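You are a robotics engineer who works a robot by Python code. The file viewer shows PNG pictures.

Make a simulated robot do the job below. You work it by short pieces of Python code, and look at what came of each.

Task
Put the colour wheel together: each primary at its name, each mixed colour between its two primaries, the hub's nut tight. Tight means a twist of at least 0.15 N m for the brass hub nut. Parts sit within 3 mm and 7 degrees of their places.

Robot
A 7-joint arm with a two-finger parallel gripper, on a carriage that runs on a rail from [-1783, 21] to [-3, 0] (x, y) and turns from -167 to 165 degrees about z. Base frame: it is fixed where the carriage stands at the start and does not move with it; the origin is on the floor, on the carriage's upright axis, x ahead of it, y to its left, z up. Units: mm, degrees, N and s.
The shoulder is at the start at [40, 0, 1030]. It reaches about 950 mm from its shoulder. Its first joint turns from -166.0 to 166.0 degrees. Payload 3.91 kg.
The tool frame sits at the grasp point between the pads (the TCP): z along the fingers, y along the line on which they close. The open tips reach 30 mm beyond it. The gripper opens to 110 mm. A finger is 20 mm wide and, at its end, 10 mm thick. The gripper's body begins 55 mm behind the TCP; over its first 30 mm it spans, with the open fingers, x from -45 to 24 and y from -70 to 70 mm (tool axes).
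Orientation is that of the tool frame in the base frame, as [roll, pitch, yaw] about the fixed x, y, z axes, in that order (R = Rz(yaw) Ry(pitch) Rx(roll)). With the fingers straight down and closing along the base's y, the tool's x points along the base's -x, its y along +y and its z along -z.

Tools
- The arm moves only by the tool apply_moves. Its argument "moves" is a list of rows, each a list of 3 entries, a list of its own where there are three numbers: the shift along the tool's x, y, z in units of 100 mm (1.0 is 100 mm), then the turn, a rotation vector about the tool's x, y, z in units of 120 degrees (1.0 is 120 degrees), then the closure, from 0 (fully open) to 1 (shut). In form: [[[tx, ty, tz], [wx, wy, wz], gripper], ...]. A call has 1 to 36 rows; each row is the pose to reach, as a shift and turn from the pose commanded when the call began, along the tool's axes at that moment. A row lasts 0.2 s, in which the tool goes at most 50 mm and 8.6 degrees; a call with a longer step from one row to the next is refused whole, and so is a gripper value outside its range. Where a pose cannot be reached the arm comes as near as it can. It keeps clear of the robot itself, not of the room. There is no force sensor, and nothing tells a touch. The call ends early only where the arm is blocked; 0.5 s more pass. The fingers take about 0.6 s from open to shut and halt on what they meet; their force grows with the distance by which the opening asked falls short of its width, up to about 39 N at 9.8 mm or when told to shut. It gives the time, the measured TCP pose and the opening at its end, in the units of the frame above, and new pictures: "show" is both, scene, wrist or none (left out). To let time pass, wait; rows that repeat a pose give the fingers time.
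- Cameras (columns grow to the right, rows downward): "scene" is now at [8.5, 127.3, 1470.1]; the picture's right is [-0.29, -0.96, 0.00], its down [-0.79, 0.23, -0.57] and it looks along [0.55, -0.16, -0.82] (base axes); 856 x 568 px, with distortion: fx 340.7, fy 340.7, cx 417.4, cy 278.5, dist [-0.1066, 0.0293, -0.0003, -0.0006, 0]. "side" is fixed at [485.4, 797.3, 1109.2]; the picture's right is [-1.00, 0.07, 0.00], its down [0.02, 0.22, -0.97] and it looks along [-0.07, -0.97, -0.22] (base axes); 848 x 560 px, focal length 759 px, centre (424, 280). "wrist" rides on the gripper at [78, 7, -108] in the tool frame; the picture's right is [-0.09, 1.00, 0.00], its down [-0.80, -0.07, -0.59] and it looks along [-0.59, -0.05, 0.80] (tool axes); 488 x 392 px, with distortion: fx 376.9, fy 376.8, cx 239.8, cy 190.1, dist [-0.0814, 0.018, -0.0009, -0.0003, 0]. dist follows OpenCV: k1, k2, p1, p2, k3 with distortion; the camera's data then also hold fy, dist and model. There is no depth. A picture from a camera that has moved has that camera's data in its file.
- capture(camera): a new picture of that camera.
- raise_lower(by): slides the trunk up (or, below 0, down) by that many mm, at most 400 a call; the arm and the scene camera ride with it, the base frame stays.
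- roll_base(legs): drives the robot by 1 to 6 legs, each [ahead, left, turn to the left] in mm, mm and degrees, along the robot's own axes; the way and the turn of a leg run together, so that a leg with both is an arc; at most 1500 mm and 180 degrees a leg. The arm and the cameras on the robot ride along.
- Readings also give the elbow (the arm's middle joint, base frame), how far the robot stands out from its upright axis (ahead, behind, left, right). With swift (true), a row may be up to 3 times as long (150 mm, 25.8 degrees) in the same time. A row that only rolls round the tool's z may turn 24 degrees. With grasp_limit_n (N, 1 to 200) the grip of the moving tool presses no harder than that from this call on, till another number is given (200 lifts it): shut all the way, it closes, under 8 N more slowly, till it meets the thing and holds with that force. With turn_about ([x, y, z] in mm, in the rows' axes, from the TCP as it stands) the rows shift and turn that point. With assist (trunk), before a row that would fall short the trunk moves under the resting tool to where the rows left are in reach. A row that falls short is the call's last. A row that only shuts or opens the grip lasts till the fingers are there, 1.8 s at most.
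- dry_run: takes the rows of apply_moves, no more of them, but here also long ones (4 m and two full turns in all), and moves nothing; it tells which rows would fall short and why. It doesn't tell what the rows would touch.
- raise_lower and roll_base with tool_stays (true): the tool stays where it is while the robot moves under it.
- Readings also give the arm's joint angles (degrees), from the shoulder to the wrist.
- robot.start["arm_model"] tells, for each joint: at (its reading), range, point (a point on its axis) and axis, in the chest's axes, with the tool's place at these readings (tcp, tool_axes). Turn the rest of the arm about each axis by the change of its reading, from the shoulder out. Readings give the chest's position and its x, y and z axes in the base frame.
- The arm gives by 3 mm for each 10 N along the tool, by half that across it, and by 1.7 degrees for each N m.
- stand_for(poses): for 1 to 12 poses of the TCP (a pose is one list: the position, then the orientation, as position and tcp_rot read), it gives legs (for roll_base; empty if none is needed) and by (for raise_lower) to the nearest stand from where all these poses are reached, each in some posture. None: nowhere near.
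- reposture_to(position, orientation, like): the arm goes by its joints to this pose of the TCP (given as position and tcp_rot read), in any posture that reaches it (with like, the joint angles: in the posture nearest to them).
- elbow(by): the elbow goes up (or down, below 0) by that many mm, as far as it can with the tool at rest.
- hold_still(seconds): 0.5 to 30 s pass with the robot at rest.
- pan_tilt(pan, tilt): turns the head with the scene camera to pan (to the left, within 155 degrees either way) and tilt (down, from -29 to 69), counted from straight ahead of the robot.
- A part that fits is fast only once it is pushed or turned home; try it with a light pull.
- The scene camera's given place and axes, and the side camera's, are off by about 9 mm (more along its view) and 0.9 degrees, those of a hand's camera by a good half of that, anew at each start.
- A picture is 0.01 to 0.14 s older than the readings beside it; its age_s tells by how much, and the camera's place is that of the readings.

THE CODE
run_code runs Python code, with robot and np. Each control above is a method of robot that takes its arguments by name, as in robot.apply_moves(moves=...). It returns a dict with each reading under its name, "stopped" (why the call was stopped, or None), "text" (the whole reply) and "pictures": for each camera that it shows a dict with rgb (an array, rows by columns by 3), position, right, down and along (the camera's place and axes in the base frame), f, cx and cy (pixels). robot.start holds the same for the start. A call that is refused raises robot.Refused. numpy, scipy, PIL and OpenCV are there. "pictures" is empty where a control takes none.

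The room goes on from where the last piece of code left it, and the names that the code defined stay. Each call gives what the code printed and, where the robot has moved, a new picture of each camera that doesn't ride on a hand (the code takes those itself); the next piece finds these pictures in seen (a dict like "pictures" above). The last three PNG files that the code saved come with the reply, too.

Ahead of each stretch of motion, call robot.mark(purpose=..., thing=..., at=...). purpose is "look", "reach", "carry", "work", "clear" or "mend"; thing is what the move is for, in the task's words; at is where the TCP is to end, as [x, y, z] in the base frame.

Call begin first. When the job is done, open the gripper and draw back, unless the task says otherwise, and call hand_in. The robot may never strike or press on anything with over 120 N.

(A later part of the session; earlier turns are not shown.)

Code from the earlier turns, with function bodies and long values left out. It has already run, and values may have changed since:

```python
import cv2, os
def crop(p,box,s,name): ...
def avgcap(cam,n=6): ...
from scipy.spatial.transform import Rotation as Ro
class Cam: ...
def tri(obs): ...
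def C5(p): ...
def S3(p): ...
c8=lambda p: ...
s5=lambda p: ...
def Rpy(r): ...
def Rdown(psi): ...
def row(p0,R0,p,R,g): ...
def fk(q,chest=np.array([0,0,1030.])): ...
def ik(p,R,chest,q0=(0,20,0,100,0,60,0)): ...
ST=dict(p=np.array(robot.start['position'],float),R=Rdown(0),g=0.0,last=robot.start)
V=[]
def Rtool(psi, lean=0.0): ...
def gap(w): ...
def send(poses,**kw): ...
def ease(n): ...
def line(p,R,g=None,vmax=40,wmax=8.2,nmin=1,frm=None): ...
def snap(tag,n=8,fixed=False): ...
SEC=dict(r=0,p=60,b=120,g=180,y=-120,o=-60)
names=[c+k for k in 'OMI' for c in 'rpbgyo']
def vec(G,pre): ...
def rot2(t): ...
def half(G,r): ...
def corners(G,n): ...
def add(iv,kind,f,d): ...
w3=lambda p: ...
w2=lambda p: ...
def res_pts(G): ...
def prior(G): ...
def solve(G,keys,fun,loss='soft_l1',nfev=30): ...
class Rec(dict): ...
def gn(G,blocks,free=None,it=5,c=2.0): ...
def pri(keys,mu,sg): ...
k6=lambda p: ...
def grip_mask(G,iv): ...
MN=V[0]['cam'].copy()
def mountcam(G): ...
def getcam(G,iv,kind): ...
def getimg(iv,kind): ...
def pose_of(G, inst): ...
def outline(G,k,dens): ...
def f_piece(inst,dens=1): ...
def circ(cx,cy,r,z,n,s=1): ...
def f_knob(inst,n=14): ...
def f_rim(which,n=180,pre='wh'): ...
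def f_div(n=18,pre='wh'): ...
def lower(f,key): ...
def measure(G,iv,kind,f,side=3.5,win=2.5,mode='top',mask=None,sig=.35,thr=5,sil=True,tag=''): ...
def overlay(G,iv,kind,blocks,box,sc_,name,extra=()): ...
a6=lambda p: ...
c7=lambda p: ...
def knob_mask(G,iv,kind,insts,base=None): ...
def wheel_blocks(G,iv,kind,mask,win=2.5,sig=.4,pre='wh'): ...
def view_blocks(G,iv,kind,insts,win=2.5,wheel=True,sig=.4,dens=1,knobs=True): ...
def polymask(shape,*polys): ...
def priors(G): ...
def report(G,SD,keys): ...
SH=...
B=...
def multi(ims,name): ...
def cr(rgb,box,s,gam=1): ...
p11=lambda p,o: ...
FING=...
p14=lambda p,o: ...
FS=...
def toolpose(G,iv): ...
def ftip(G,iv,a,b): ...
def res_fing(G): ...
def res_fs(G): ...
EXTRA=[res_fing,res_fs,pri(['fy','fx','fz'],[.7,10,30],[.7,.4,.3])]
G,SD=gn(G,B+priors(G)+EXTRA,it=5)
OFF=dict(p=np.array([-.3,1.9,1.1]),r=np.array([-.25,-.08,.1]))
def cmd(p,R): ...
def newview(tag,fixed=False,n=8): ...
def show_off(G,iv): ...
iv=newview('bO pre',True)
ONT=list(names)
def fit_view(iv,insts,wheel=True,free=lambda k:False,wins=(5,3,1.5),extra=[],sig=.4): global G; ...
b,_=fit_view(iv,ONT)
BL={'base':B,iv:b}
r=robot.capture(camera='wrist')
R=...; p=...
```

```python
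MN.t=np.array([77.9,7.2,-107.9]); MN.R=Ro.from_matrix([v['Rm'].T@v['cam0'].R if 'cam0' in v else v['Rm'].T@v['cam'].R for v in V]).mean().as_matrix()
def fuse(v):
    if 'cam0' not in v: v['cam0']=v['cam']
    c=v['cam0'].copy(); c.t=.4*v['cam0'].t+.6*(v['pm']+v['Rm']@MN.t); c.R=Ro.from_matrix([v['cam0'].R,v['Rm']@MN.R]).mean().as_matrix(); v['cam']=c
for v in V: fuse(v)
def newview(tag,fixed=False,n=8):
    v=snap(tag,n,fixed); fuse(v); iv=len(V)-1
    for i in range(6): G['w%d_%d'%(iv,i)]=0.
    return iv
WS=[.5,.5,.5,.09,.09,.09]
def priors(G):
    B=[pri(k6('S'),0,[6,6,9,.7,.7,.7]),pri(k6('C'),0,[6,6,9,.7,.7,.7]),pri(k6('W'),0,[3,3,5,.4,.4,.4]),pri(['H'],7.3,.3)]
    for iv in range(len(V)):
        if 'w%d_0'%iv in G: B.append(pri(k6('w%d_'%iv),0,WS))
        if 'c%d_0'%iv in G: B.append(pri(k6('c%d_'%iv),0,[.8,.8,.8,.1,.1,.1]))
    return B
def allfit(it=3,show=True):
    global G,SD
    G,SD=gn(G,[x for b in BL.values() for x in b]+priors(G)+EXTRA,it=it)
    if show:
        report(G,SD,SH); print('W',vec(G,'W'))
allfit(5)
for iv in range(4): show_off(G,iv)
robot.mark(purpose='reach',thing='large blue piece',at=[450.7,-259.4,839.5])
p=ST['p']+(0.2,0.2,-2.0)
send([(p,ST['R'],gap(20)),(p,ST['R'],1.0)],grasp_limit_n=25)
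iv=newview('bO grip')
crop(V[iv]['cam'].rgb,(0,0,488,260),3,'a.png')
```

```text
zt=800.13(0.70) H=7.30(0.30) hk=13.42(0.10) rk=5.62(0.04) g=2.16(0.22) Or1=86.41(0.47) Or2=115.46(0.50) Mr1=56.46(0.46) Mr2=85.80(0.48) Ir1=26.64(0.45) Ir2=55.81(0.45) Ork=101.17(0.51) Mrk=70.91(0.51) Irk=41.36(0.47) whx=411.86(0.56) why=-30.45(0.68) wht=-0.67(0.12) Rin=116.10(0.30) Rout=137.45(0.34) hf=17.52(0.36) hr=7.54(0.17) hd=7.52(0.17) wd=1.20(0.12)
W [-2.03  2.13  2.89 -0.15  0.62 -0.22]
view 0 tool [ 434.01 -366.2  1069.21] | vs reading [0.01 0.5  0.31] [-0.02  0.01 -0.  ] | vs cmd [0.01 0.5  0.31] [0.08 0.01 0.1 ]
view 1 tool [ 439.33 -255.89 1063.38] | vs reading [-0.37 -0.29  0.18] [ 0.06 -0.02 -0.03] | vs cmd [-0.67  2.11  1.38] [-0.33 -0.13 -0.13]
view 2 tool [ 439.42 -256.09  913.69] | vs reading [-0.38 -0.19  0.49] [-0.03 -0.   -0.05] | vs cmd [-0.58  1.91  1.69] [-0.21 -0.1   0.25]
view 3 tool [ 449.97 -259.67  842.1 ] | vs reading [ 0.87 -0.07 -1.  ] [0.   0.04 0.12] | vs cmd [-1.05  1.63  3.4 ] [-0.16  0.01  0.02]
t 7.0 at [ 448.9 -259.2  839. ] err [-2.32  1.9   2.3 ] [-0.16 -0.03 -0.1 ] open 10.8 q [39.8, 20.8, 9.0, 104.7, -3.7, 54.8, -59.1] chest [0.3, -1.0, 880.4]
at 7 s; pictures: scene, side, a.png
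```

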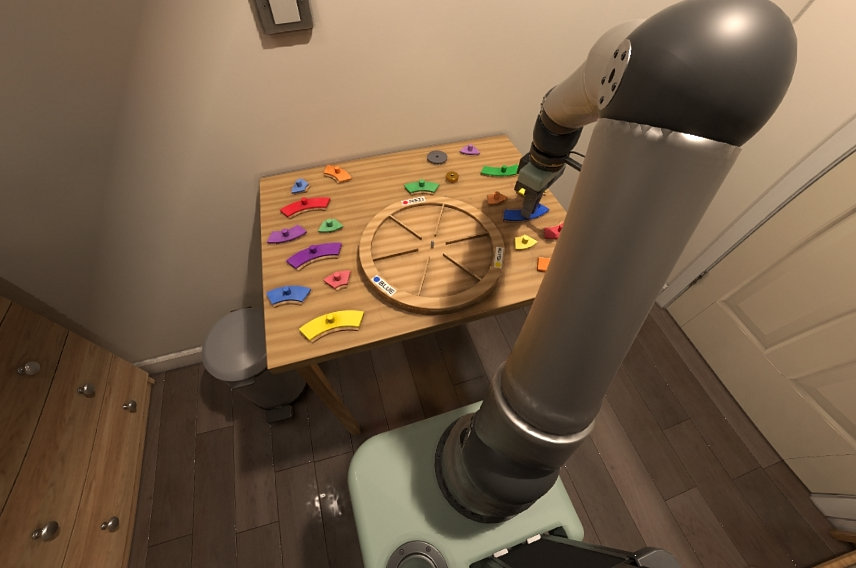

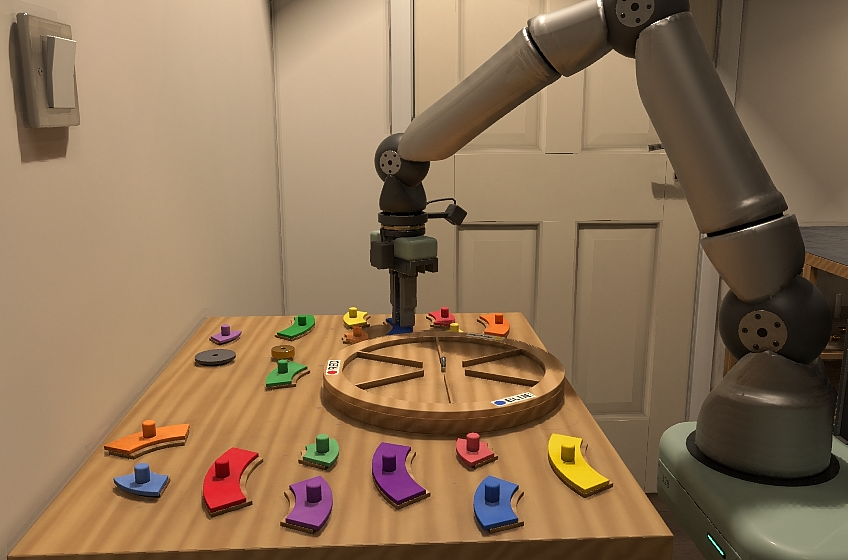

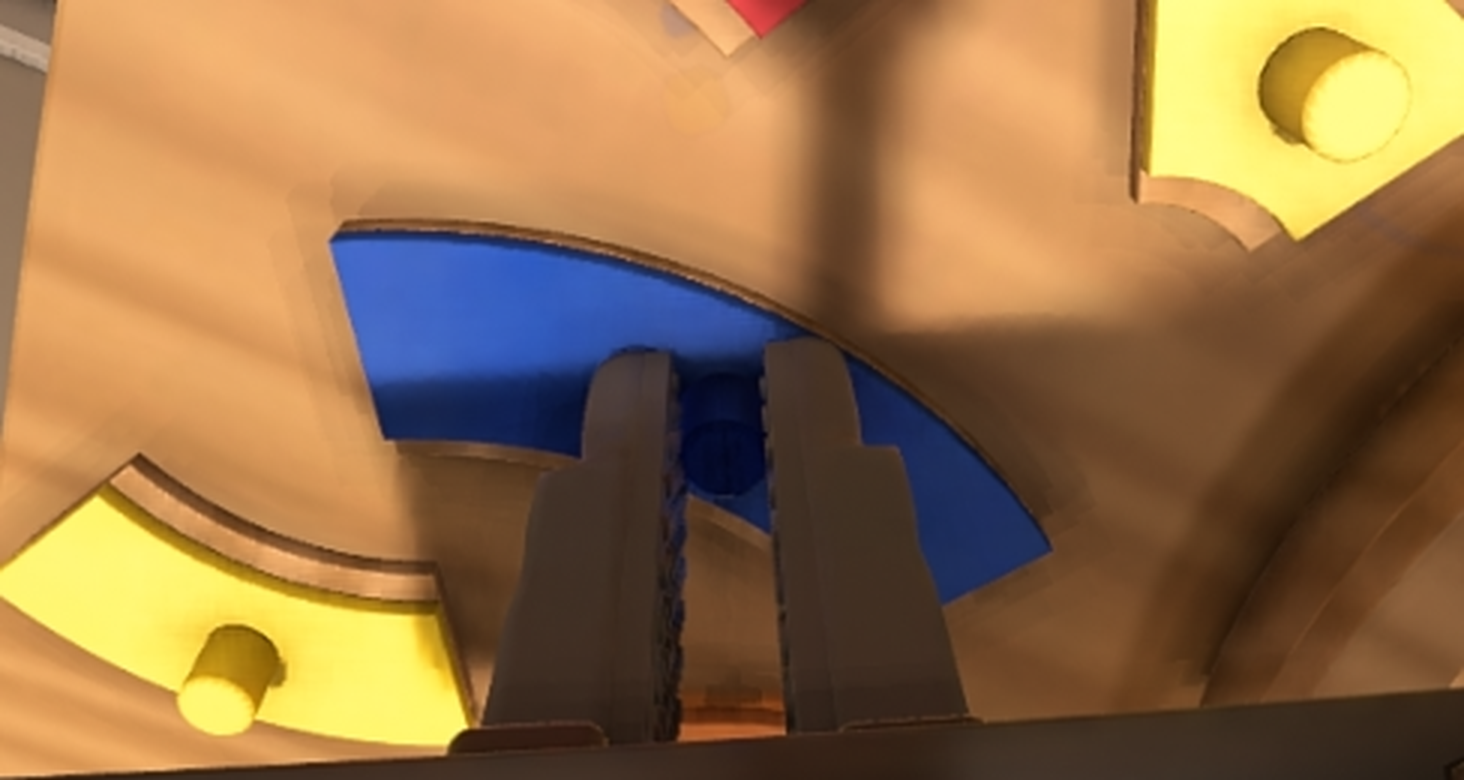

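```python
FF=np.diag([-1.,1,-1])
def init_hand(n,iv,h=None):
    h=h or n+'h'; Rt,tt=toolpose(G,iv); Rp,tp=pose_of(G,n)
    Rl=FF@Rt.T@Rp; tl=FF@Rt.T@(tp-tt)
    yaw=np.degrees(np.arctan2(Rl[1,0],Rl[0,0])); ab=Ro.from_matrix(Rl@Ro.from_euler('z',-yaw,degrees=True).as_matrix()).as_rotvec(degrees=True)
    top=np.array([0,0,G['H']+5]); tl=tl-top+Rl@top
    G.update({h+'x':tl[0],h+'y':tl[1],h+'z':tl[2],h+'t':yaw,h+'a':ab[0],h+'b':ab[1]})
    return np.array([G[h+a] for a in 'xyztab'])
def hp(h): return np.array([G[h+a] for a in 'xyztab'])
def fit_view(iv,insts,wheel=True,free=lambda k:False,wins=(5,3,1.5),extra=[],sig=.4):
    global G
    for win in wins:
        b=view_blocks(G,iv,'W',insts,win=win,wheel=wheel,sig=sig)
        G,sd_=gn(G,b+[pri(k6('w%d_'%iv),0,WS)]+extra,free=lambda k:k.startswith('w%d_'%iv) or free(k),it=4)
    return b,sd_
ONT.remove('bO')
b,_=fit_view(iv,ONT); BL[iv]=b; show_off(G,iv)
h0=init_hand('bO',iv); print(h0)
def fit_hand(iv,h,h0,sg=(1,1,.3,2,.3,.3),wins=(4,2.5,1.5),dens=1.5):
    global G
    ks=[h+a for a in 'xyztab']; m=knob_mask(G,iv,'W',[h],grip_mask(G,iv))
    for win in wins:
        b=measure(G,iv,'H',f_piece(h,dens),win=win,mask=m,sig=.4,tag=h,thr=3)
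        G,sd_=gn(G,[b,pri(ks,h0,sg)],free=lambda k:k in ks,it=4)
    print(h,hp(h),'sd',np.array([sd_[k] for k in ks]),'rms px',np.sqrt(np.mean((b(G)/b.W)**2)).round(2),len(b.W))
    return b
bh=fit_hand(iv,'bOh',h0)
def arc(p1,R1,h0=50,h1=None,g=None,vmax=45,wmax=8.3,v0=8,v1=5,frm=None,gwin=(0,.6),ztop=None):
    p0,R0,g0=frm or (ST['p'],ST['R'],ST['g']); g=g0 if g is None else g; p1=np.array(p1,float)
    zt_=p0[2]+h0 if ztop is None else ztop; za=max(zt_,p0[2]); zb=max(zt_,p1[2]) if h1 is None else p1[2]+h1
    s=np.linspace(0,1,801); from math import comb
    Bn=np.array([comb(5,i)*s**i*(1-s)**(5-i) for i in range(6)]).T
    a=Bn[:,3:].sum(1); P=p0+(p1-p0)*a[:,None]; P[:,2]=Bn@np.array([p0[2],za,za,zb,zb,p1[2]])
    # rotation: yaw (unwrapped, never through the back) and the rest
    y0,y1=psi_of(R0),psi_of(R1); Z=lambda y:Ro.from_euler('z',y,degrees=True).as_matrix()
    L0,L1=Z(-y0)@R0,Z(-y1)@R1; rv=Ro.from_matrix(L0.T@L1).as_rotvec(); ang=np.hypot(y1-y0,np.degrees(np.linalg.norm(rv)))
    dl=np.linalg.norm(np.diff(P,axis=0),axis=1); l=np.r_[0,np.cumsum(dl)]; lm=(l[1:]+l[:-1])/2
    v=np.minimum(vmax,np.minimum(np.sqrt(v0**2+26*lm),np.sqrt(v1**2+14*(l[-1]-lm))))
    T=np.r_[0,np.cumsum(np.maximum(dl/v,np.diff(a)*ang/wmax))]; n=int(np.ceil(T[-1])); out=[]
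    for i in range(1,n+1):
        si=np.interp(T[-1]*i/n,T,s); ai=np.interp(si,s,a); gi=np.clip((si-gwin[0])/(gwin[1]-gwin[0]),0,1)
        out.append((np.array([np.interp(si,s,P[:,j]) for j in range(3)]),Z(y0+(y1-y0)*ai)@L0@Ro.from_rotvec(rv*ai).as_matrix(),g0+(g-g0)*gi))
    return out
def psi_of(R): return np.degrees(np.arctan2(-R[0,1],R[1,1]))
def target(n,rad=0.):
    a=G['wht']+SEC[n[0]]; r=G[n[1]+'rk']+rad
    return np.array([G['whx']+r*np.cos(np.radians(a)),G['why']+r*np.sin(np.radians(a)),G['zt']+G['hf']]),a
def tool_for(h,pos,ang):
    Rl,tl=pose_of(G,h); Rw=Ro.from_euler('z',ang,degrees=True).as_matrix(); R=Rw@Rl.T; return pos-R@tl,R
OFF=dict(p=np.array([-1.,1.7,2.8]),r=np.array([-.18,-.03,.0]))
pos,ang=target('bO'); pt,Rt=tool_for('bOh',pos+(0,0,12),ang); print(pt,psi_of(Rt))
path=arc(*cmd(pt,Rt),h0=55); print(len(path)); print(np.array([np.r_[p,psi_of(R)] for p,R,g in path]))
print(robot.dry_run(moves=[row(ST['p'],ST['R'],*x) for x in path])['text'])
robot.mark(purpose='carry',thing='large blue piece',at=[round(float(x),1) for x in pt-(0,0,12)])
send(path)
iv=newview('bO hover',True)
crop(V[iv]['cam'].rgb,(0,0,488,260),3,'a.png')
```

```text
view 4 tool [ 449.81 -259.59  839.34] | vs reading [ 0.91 -0.39  0.34] [ 0.02 -0.04  0.07] | vs cmd [-1.41  1.5   2.64] [-0.15 -0.07 -0.03]
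[  0.54  -0.14 -39.21 149.53  -0.1    0.04]
bOh [  0.58   0.24 -39.22 149.29  -0.32  -0.03] sd [0.06 0.1  0.16 0.15 0.2  0.24] rms px 0.2 85
[361.62  57.69 868.87] -29.958345344381257
12
[[ 451.06 -260.52  850.94   29.79]
 [ 447.03 -246.1   871.96   27.07]
 [ 436.8  -209.49  882.38   20.16]
 [ 424.89 -166.86  886.76   12.11]
 [ 412.92 -124.05  888.71    4.03]
 [ 400.95  -81.2   889.38   -4.06]
 [ 389.54  -40.35  889.06  -11.77]
 [ 379.92   -5.95  887.87  -18.27]
 [ 372.17   21.8   885.72  -23.5 ]
 [ 366.33   42.71  882.02  -27.45]
 [ 362.94   54.83  874.27  -29.74]
 [ 362.62   55.99  866.07  -29.96]]
every row is in reach
t 9.8 at [361.5  57.8 866.1] err [-1.12  1.81  0.03] [-0.02  0.08  0.16] open 10.8 q [14.5, -3.2, 23.7, 130.6, 2.1, 52.3, 37.6] chest [0.3, -1.0, 880.4]
at 10 s; pictures: scene, side, a.png
```

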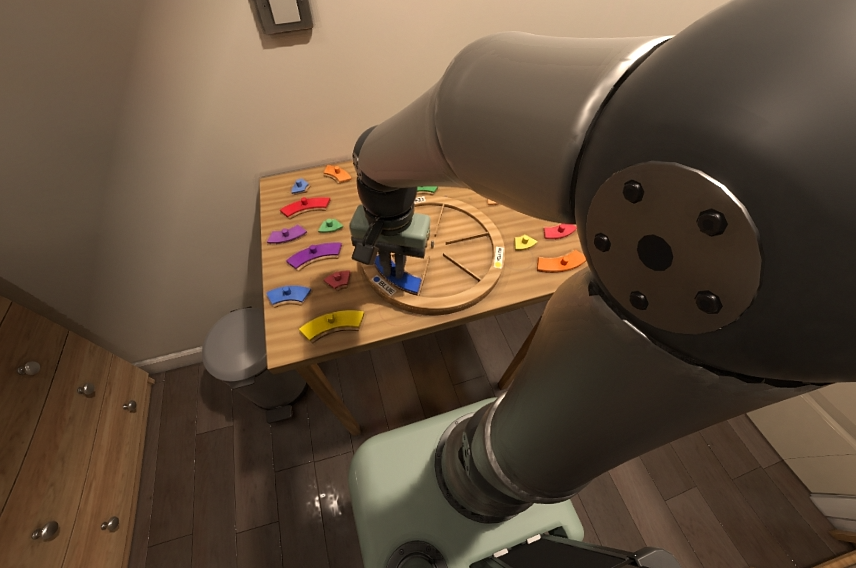

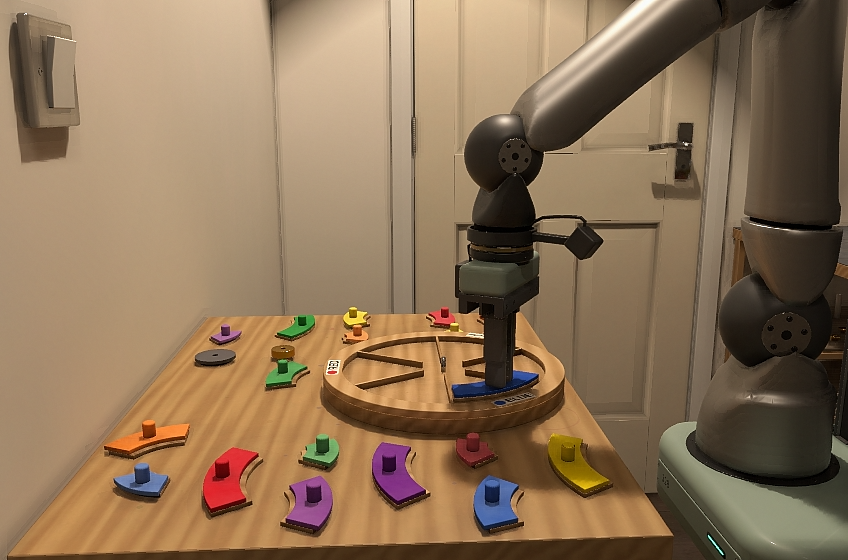

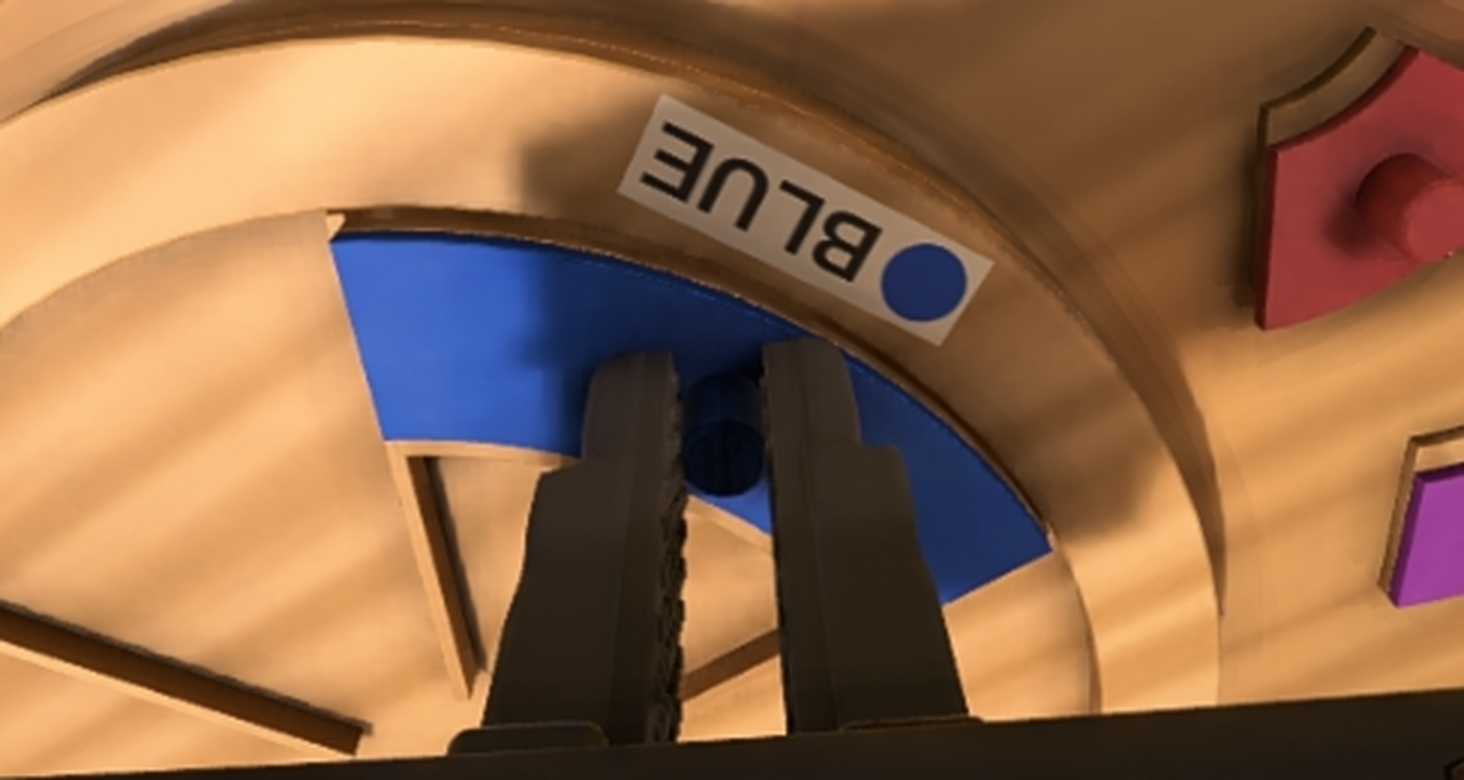

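```python
LIP=4.5
def piece_mask(G,iv,kind,inst,grow=3,zlo=0.):
    c=mountcam(G) if inst.endswith('h') and kind=='W' else getcam(G,iv,kind); k=inst[1]; R,t=pose_of(G,inst)
    if inst.endswith('h') and kind!='W':
        Rt,tt=toolpose(G,iv); R,t=Rt@R,Rt@t+tt
    m=np.zeros(getimg(iv,kind).shape[:2],np.uint8)
    for r1,r2,zs in ((G[k+'r1'],G[k+'r2'],np.linspace(G['H']/2,G['H'],3)),(G[k+'r1']-LIP,G[k+'r2']-(0 if k=='O' else LIP),np.linspace(zlo,G['H']/2,3))):
        a1=np.linspace(-1,1,16)*half(G,r1); a2=np.linspace(1,-1,16)*half(G,r2)
        xy=np.vstack([np.c_[r1*np.cos(a1),r1*np.sin(a1)],np.c_[r2*np.cos(a2),r2*np.sin(a2)]])-(G[k+'rk'],0)
        for z in zs:
            X=np.c_[xy,np.full(32,z)]@R.T+t; q=(X-c.t)@c.R
            if q[:,2].min()>20 and (np.hypot(q[:,0],q[:,1])/q[:,2]).max()<1.6: cv2.fillPoly(m,[np.round(c.proj(X)).astype(np.int32)],1)
    return cv2.dilate(m,np.ones((2*grow+1,2*grow+1),np.uint8))>0
def wheel_blocks(G,iv,kind,mask,win=2.5,sig=.4,pre='wh',mbot=None):
    B=[]; W_=kind=='W'
    for f,h,t in ((f_rim('i',240 if W_ else 180,pre=pre),'hr','ri'),(f_rim('o',240 if W_ else 180,pre=pre),'hr','ro'),(f_div(24 if W_ else 18,pre=pre),'hd','dv')):
        B.append(measure(G,iv,kind,f,side=G[h],win=win,mask=mask,sig=sig,sil='lum' if W_ else False,thr=4,tag=t))
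        if t!='ro' and kind!='C': B.append(measure(G,iv,kind,lower(f,lambda G,h=h:G[h]),side=G[h],win=min(win,2),mode='bot',mask=mask if mbot is None else mbot,sig=sig*3,thr=5,tag=t+'b'))
    return [b for b in B if b]
def view_blocks(G,iv,kind,insts,win=2.5,wheel=True,sig=.4,dens=1,knobs=True):
    base=grip_mask(G,iv) if kind=='W' else V[iv].get('m'+kind)
    if base is None: base=np.zeros(getimg(iv,kind).shape[:2],bool)
    for n in insts:
        if n.endswith('h'): base=base|piece_mask(G,iv,kind,n)
    insts=[n for n in insts if not n.endswith('h')]
    m=knob_mask(G,iv,kind,insts,base); B=[]; mb=m.copy()
    for n in insts:
        B.append(measure(G,iv,kind,f_piece(n,dens),side=3.5 if not n.endswith('w') else 1.,win=win,mask=m,sig=sig,tag=n))
        if knobs and kind!='C': B.append(measure(G,iv,kind,f_knob(n),side=10,win=min(win,2),mask=base,sig=sig*2,tag=n+'k'))
        if n.endswith('w'): mb|=piece_mask(G,iv,kind,n,2)
    if wheel: B+=wheel_blocks(G,iv,kind,mb,win,sig)
    return [b for b in B if b]
hg=hp('bOh')
b,_=fit_view(iv,ONT+['bOh'],wins=(6,4,2.5,1.5),free=lambda k:k[:2] in ('rI','pO') and len(k)==3); BL[iv]=b
show_off(G,iv)
bh=fit_hand(iv,'bOh',hg)
allfit(4); show_off(G,iv)
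bh=fit_hand(iv,'bOh',init_hand('bO',iv-1))
def held_world(iv,h):
    Rt,tt=toolpose(G,iv); Rl,tl=pose_of(G,h); return Rt@Rl,Rt@tl+tt
def place_err(iv,n,h=None):
    R,t=held_world(iv,h or n+'h'); pos,ang=target(n); a=np.degrees(np.arctan2(R[1,0],R[0,0])); da=(a-ang+180)%360-180
    d=t-pos; print(n,'held-target',d,'rad/tan',rot2(-ang)@d[:2],'ang %.2f'%da,'tilt',np.degrees(R[:2,2])); return d,da
place_err(iv,'bO')
for x in b: print(x.tag,len(x.W),np.mean(x(G)/x.W).round(2),np.std(x(G)/x.W).round(2))
overlay(G,iv,'W',b+[bh],(0,0,488,260),3,'a.png')
```

```text
view 5 tool [361.82  57.19 866.23] | vs reading [ 0.32 -0.61  0.13] [0.02 0.03 0.13] | vs cmd [-0.8   1.2   0.16] [-0.    0.11  0.29]
bOh [  0.54   0.34 -39.24 149.28  -0.65  -0.4 ] sd [0.06 0.1  0.16 0.15 0.21 0.25] rms px 0.34 85
zt=799.50(0.58) H=7.30(0.30) hk=13.37(0.09) rk=5.68(0.04) g=2.13(0.20) Or1=86.60(0.41) Or2=115.73(0.42) Mr1=56.53(0.41) Mr2=85.96(0.41) Ir1=26.60(0.40) Ir2=55.93(0.40) Ork=101.36(0.44) Mrk=71.07(0.44) Irk=41.42(0.42) whx=411.90(0.36) why=-29.84(0.34) wht=-0.67(0.08) Rin=116.53(0.16) Rout=137.74(0.19) hf=17.51(0.34) hr=7.51(0.15) hd=7.67(0.15) wd=1.31(0.05)
W [-2.09  2.22  2.68 -0.13  0.64 -0.21]
view 5 tool [361.62  58.05 865.89] | vs reading [ 0.12  0.25 -0.21] [0.04 0.02 0.14] | vs cmd [-0.99  2.05 -0.18] [0.02 0.1  0.3 ]
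bOh [  0.69   0.27 -39.46 149.35  -0.51  -0.38] sd [0.06 0.1  0.16 0.15 0.21 0.25] rms px 0.34 84
bO held-target [ 0.13 -0.38  9.42] rad/tan [-0.4   0.07] ang 0.36 tilt [-0.08  0.15]
pO 18 -0.01 0.1
rI 30 0.0 0.21
rIk 5 0.17 0.83
ri 43 0.1 0.28
rib 5 -0.46 0.15
ro 64 -0.02 0.39
dv 53 -0.05 0.2
dvb 10 -0.25 0.71
at 10 s; pictures: a.png
```

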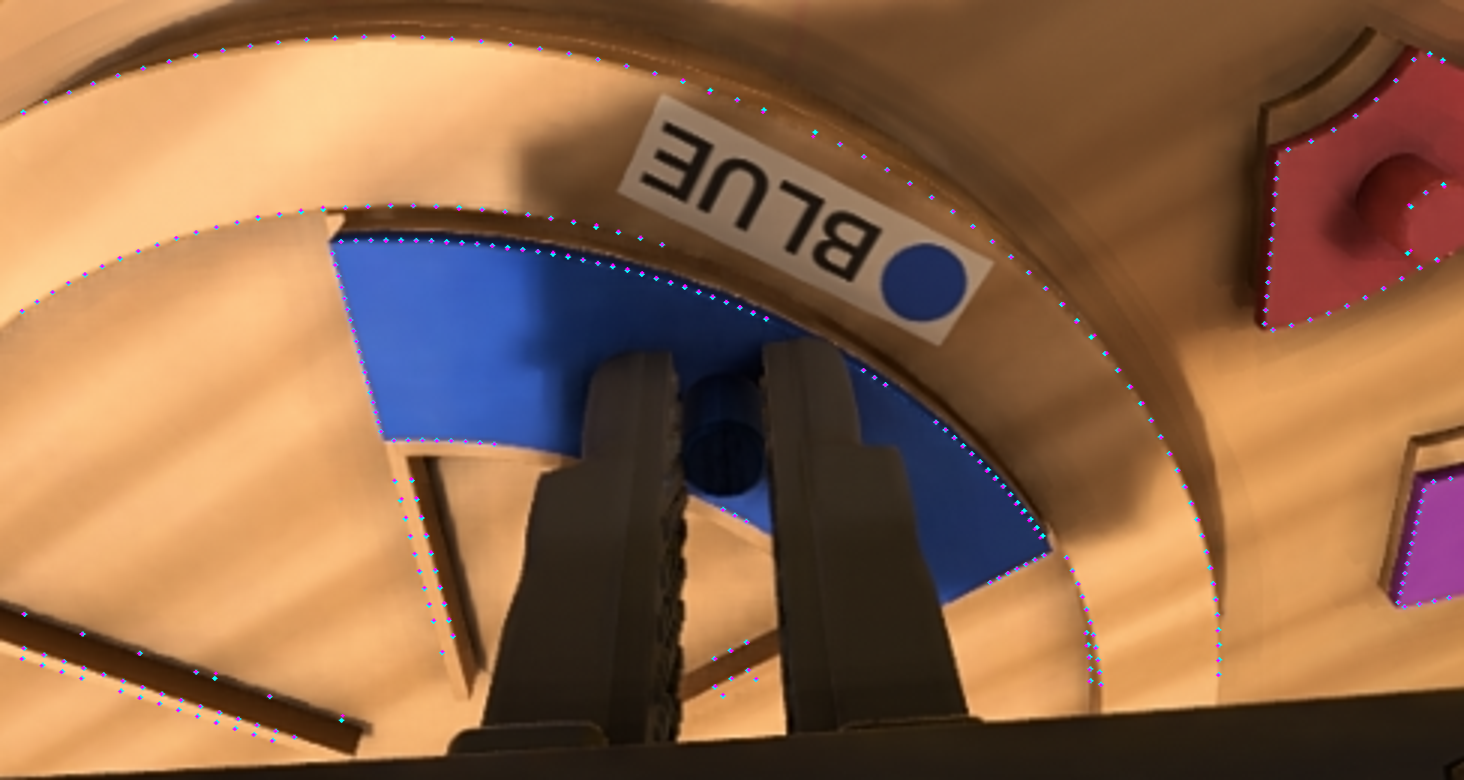

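```python
def corrected(iv,n,dz,rad=0.,h=None):
    h=h or n+'h'; Rt,tt=toolpose(G,iv); R,t=held_world(iv,h); pos,ang=target(n,rad)
    a=np.degrees(np.arctan2(R[1,0],R[0,0])); da=(ang-a+180)%360-180; Z=Ro.from_euler('z',da,degrees=True).as_matrix()
    newt=pos+(0,0,dz)-Z@(t-tt); return ST['p']+(newt-tt),Z@ST['R']
def look(n,tag,insts=None,fixed=False,wins=(4,2.5,1.5),freep=(),sg=(.5,.5,.3,1,.5,.5)):
    iv=newview(tag,fixed); h=n+'h'
    b,_=fit_view(iv,(ONT+ONW if insts is None else insts)+[h],wins=wins,free=lambda k:k[:-1] in freep,extra=[pri([q+a for a in 'xyt'],[G[q+a] for a in 'xyt'],[1,1,1]) for q in freep]); BL[iv]=b
    show_off(G,iv); bh=fit_hand(iv,h,hp(h),sg=sg); place_err(iv,n)
    overlay(G,iv,'W',b+[bh],(0,0,488,260),3,'a.png'); return iv
ONW=[]
p,R=corrected(iv,'bO',4.5)
send([(p*[1,1,0]+[0,0,ST['p'][2]-1],R,1.),(p,R,1.)])
iv=look('bO','bO half',fixed=True)
```

```text
t 10.5 at [363.2  58.6 862.5] err [0.72 2.22 1.35] [-0.06  0.21  0.11] open 10.8 q [14.4, -2.7, 23.8, 130.8, 1.9, 51.7, 38.4] chest [0.2, -1.0, 880.4] 
view 6 tool [362.29  58.41 862.24] | vs reading [-0.91 -0.19 -0.26] [0.07 0.07 0.06] | vs cmd [-0.2   2.03  1.09] [0.01 0.29 0.17]
bOh [  0.74   0.26 -39.6  149.37  -0.69  -0.7 ] sd [0.06 0.13 0.19 0.18 0.25 0.33] rms px 0.32 85
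bO held-target [ 0.74 -0.13  5.63] rad/tan [-0.48 -0.59] ang -0.10 tilt [-0.08  0.47]
at 11 s; pictures: scene, side, a.png
```

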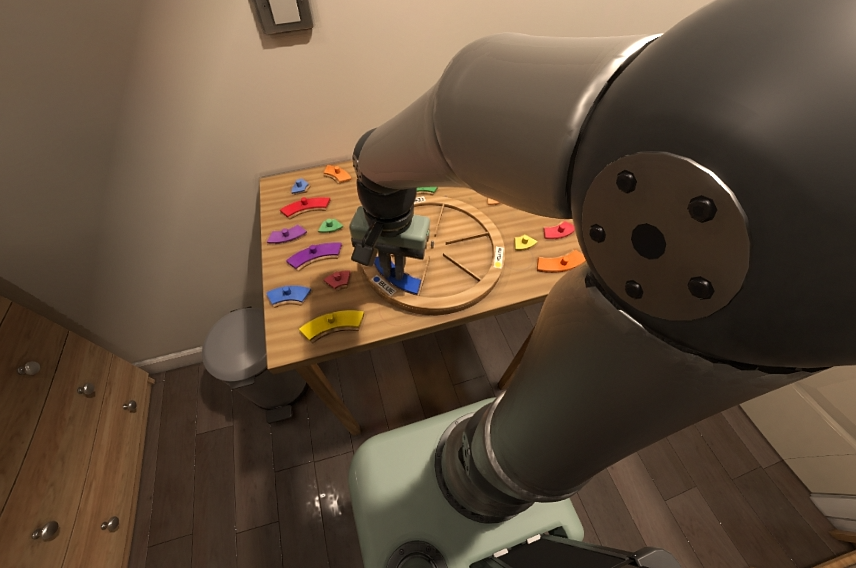

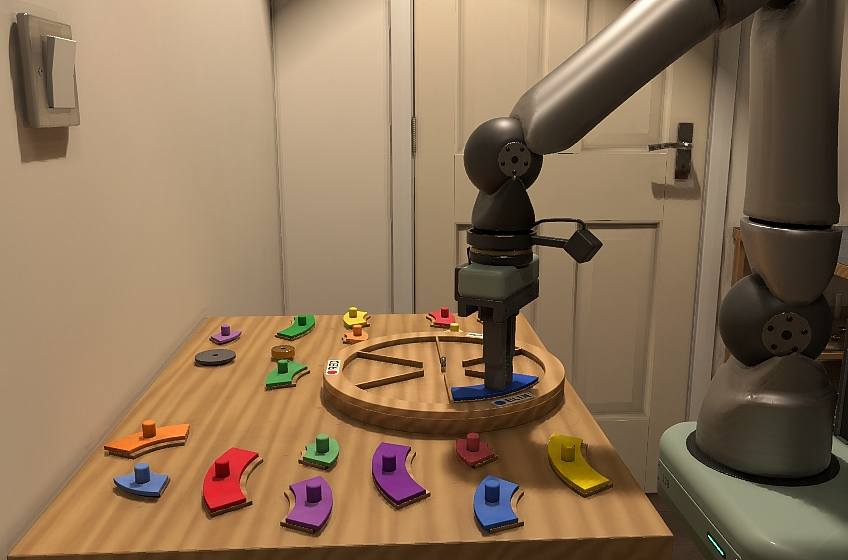

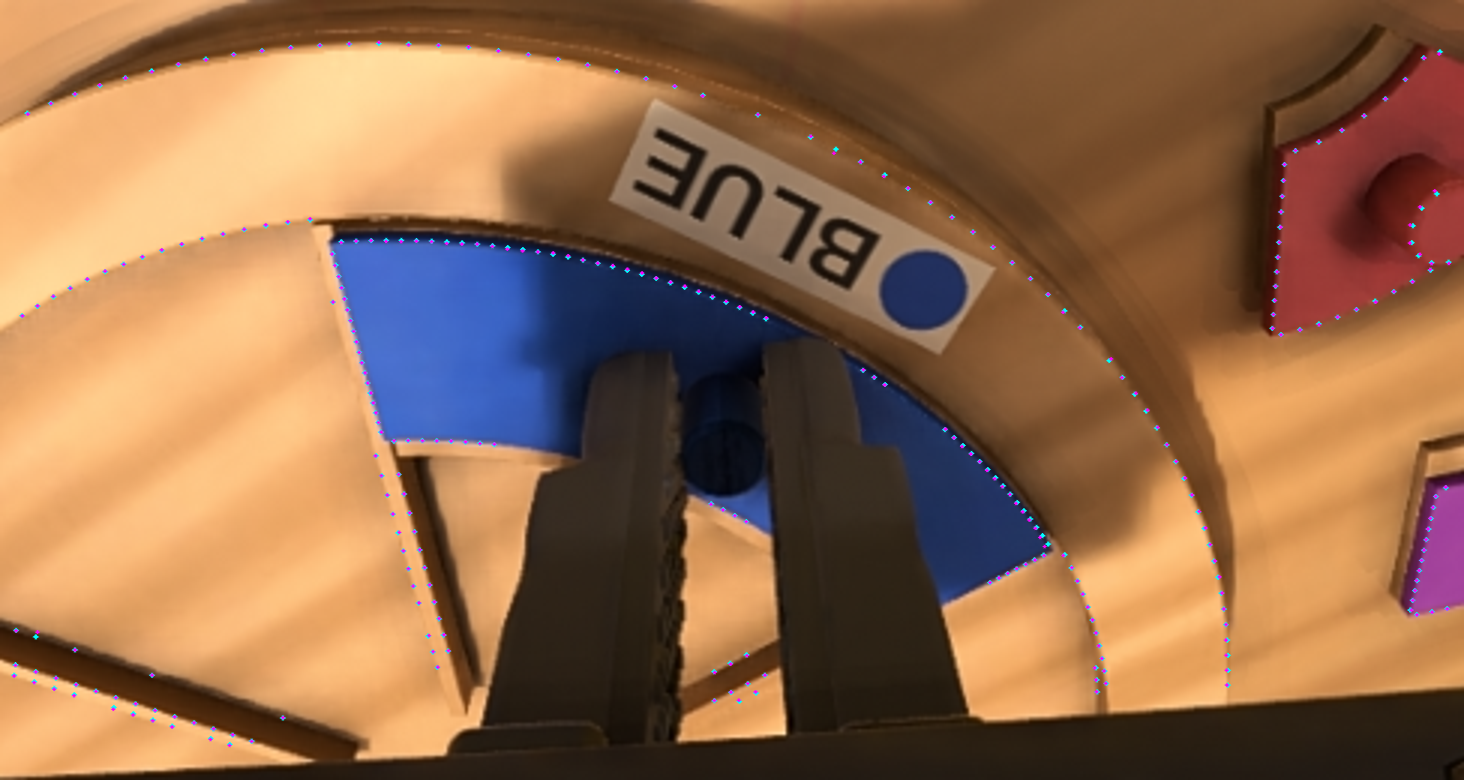

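```python
robot.mark(purpose='carry',thing='large blue piece',at=[361.6,58.4,856.6])
p,R=corrected(iv,'bO',-1.2)
p0=ST['p'].copy(); p[:2]=p0[:2]+.8*(p-p0)[:2]
send([(p0+(p-p0)*.55,R,1.),(p,R,1.)])
iv=look('bO','bO down',fixed=True)
crop(V[iv]['side'].rgb,(430,350,570,420),10,'b.png')
```

```text
t 11.1 at [362.3  57.4 857.7] err [0.41 0.92 3.37] [-0.21 -0.05  0.01] open 10.8 q [14.3, -2.1, 24.0, 131.3, 1.4, 50.6, 39.0] chest [-0.0, -1.1, 880.6] 
view 7 tool [362.11  58.56 857.07] | vs reading [-0.19  1.16 -0.63] [0.09 0.13 0.09] | vs cmd [0.22 2.08 2.74] [-0.11  0.08  0.1 ]
bOh [  0.07  -0.68 -38.78 150.12  -0.01  -1.35] sd [0.06 0.13 0.19 0.19 0.26 0.33] rms px 0.35 86
bO held-target [-0.15 -0.49  1.28] rad/tan [-0.35  0.37] ang 0.67 tilt [-1.19  0.33]
at 11 s; pictures: scene, side, a.png, b.png
```

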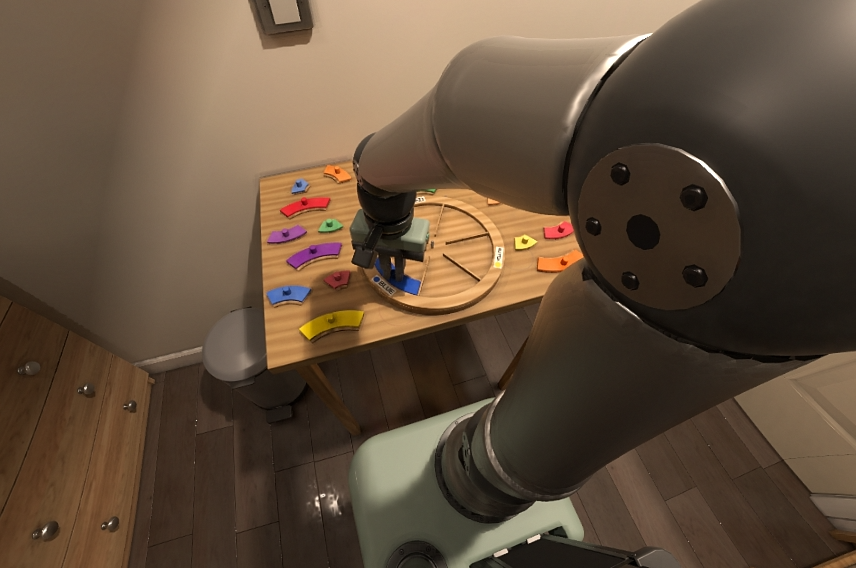

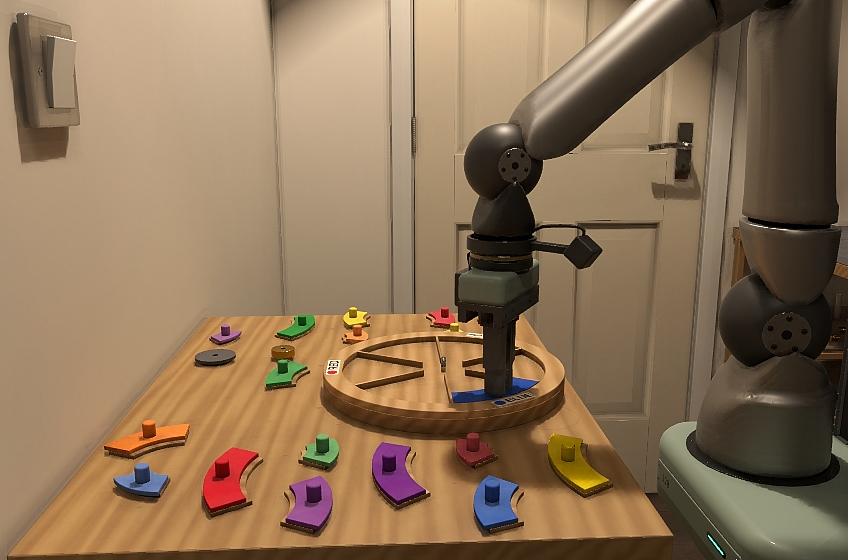

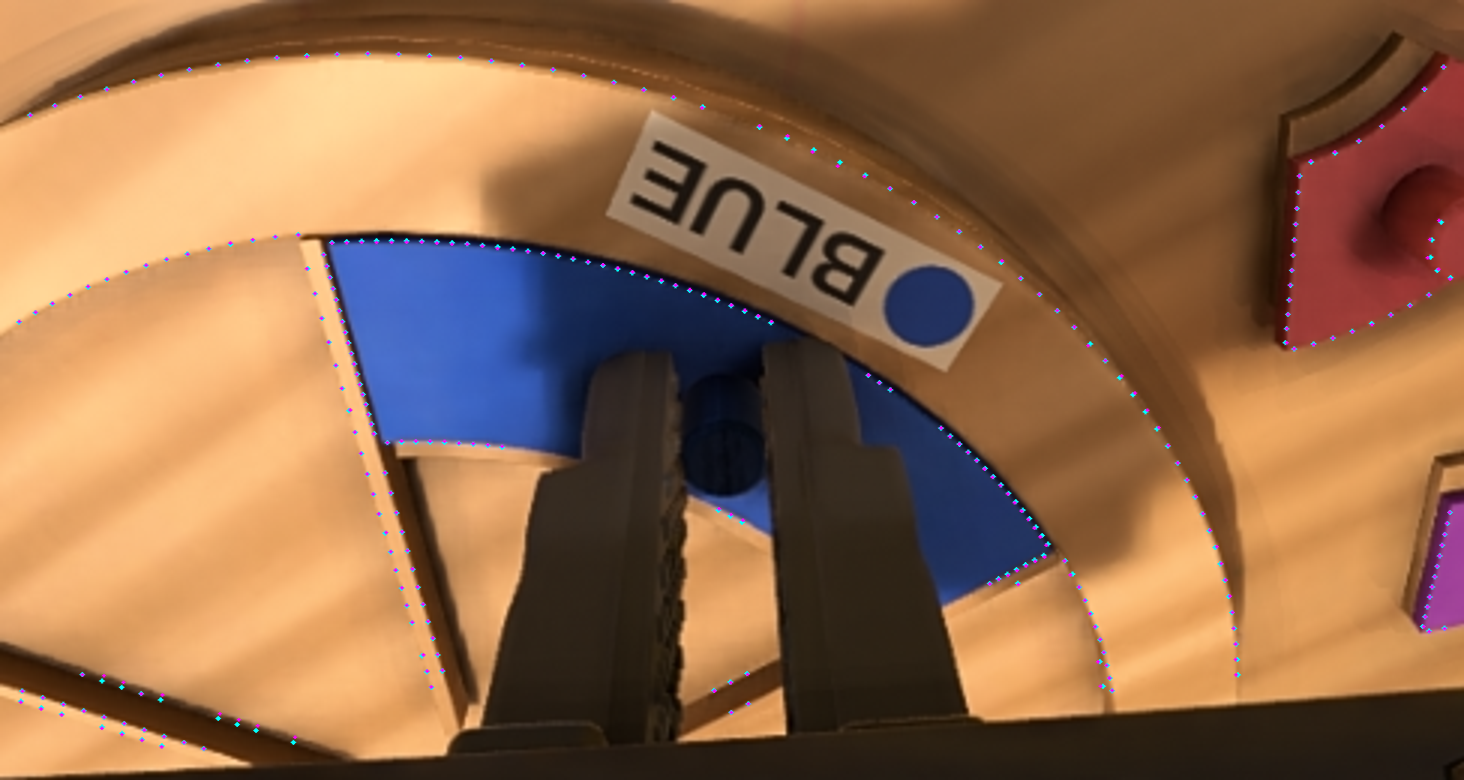

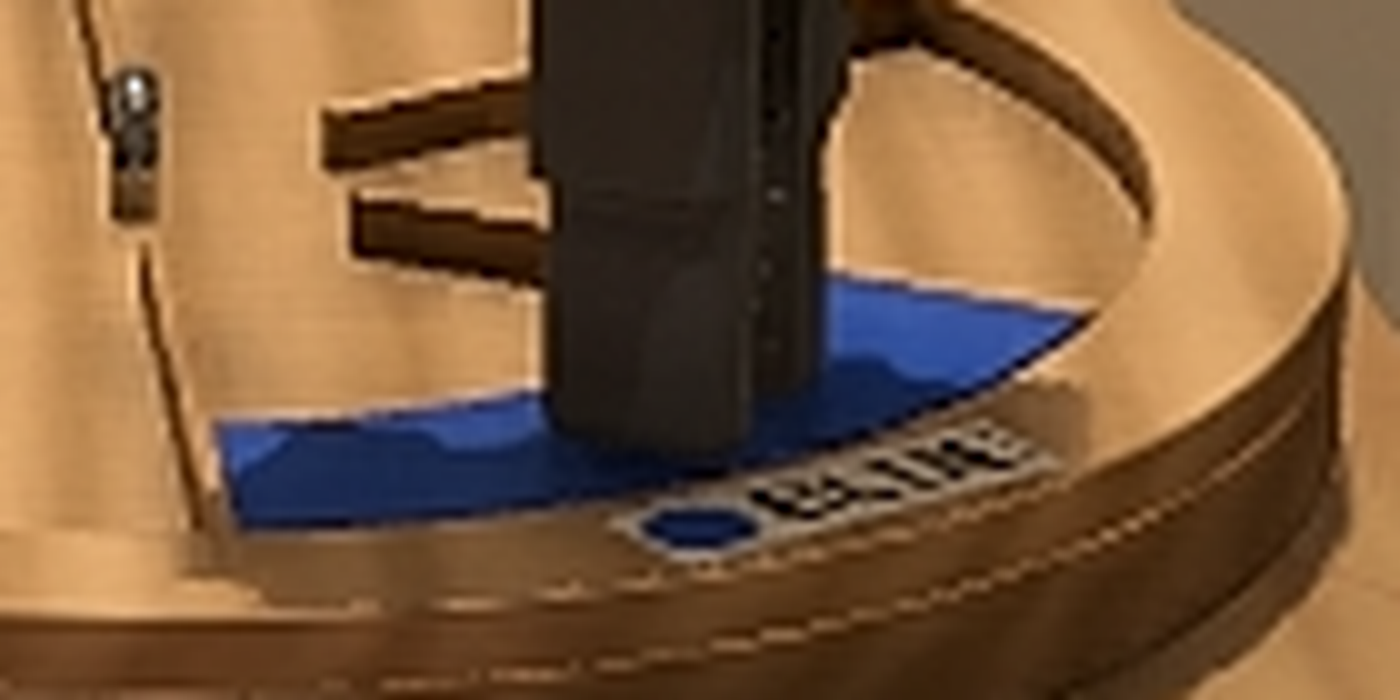

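```python
def placed(n):
    pos,ang=target(n); G.update({n+'wx':pos[0],n+'wy':pos[1],n+'wt':ang}); ONW.append(n+'w')
OW=24
def rnd(p): return [round(float(x),1) for x in p]
NAME=dict(r='red',p='purple',b='blue',g='green',y='yellow',o='orange'); SIZE=dict(O='large',M='middle',I='small')
nm=lambda n:'%s %s piece'%(SIZE[n[1]],NAME[n[0]])
def down(frm,steps):
    p,R,g=frm; return [(p-(0,0,d),R,g) for d in np.cumsum(steps)]
def grasp_pose(n,psi,lean=0.,clear=2.5):
    R=Rtool(psi,lean); tip=np.array([G[n+'x'],G[n+'y'],G['zt']+G['H']+clear+10*abs(np.sin(np.radians(lean)))])
    if lean: tip=tip+Rdown(psi)[:,0]*(-4*np.tan(np.radians(lean)))
    return tip-30*R[:,2],R
def release(prev):
    robot.mark(purpose='clear',thing=nm(prev) if len(prev)==2 else prev,at=rnd(ST['p']+OFF['p']))
    send([(ST['p'],ST['R'],gap(OW))])
def reach(n,psi,lean=0.,close=False,ztop=None):
    pt,Rt=grasp_pose(n,psi,lean); p,R=cmd(pt,Rt)
    path=arc(p+(0,0,12),R,ztop=ztop or max(ST['p'][2]+38,892),g=gap(OW),v1=8); path+=down(path[-1],[7,5])
    robot.mark(purpose='reach',thing=nm(n),at=rnd(pt))
    if close: path.append((p,R,1.))
    send(path)
def look_pre(n,fixed=False):
    iv=newview(n+' pre',fixed)
    fp=[q for q in ONT]
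    b,sd_=fit_view(iv,ONT+ONW,wins=(7,4,2.5,1.5),free=lambda k:k[:-1] in fp,extra=[pri([q+a for a in 'xyt'],[G[q+a] for a in 'xyt'],[max(.15,SD.get(q+a,1)) for a in 'xyt']) for q in fp]); BL[iv]=b
    show_off(G,iv); print('in tool',init_hand(n,iv)); overlay(G,iv,'W',b,(0,0,488,260),3,'a.png'); return iv
release('bO'); placed('bO')
OFF=dict(p=np.array([-.6,1.9,2.6]),r=np.array([-.1,.05,.1]))
reach('pO',-25)
iv=look_pre('pO')
```

```text
t 11.7 at [361.6  59.  855.2] err [-0.29  2.52  0.87] [-0.21 -0.05  0.01] open 23.8 q [14.2, -2.0, 24.0, 131.3, 1.3, 50.5, 39.1] chest [0.1, -1.0, 880.4] 
t 14.3 at [477.7 191.6 837.6] err [-2.17  3.43  0.9 ] [-0.05 -0.08 -0.  ] open 23.8 q [1.4, 22.6, 30.8, 106.2, -13.9, 55.0, 60.7] chest [-0.5, -0.4, 881.4] 
view 8 tool [478.49 192.06 837.72] | vs reading [0.79 0.46 0.12] [-0.04  0.12  0.08] | vs cmd [-1.38  3.88  1.02] [-0.09  0.04  0.08]
in tool [  1.39  -1.6  -38.22  30.89  -0.01   0.01]
at 14 s; pictures: scene, side, a.png
```

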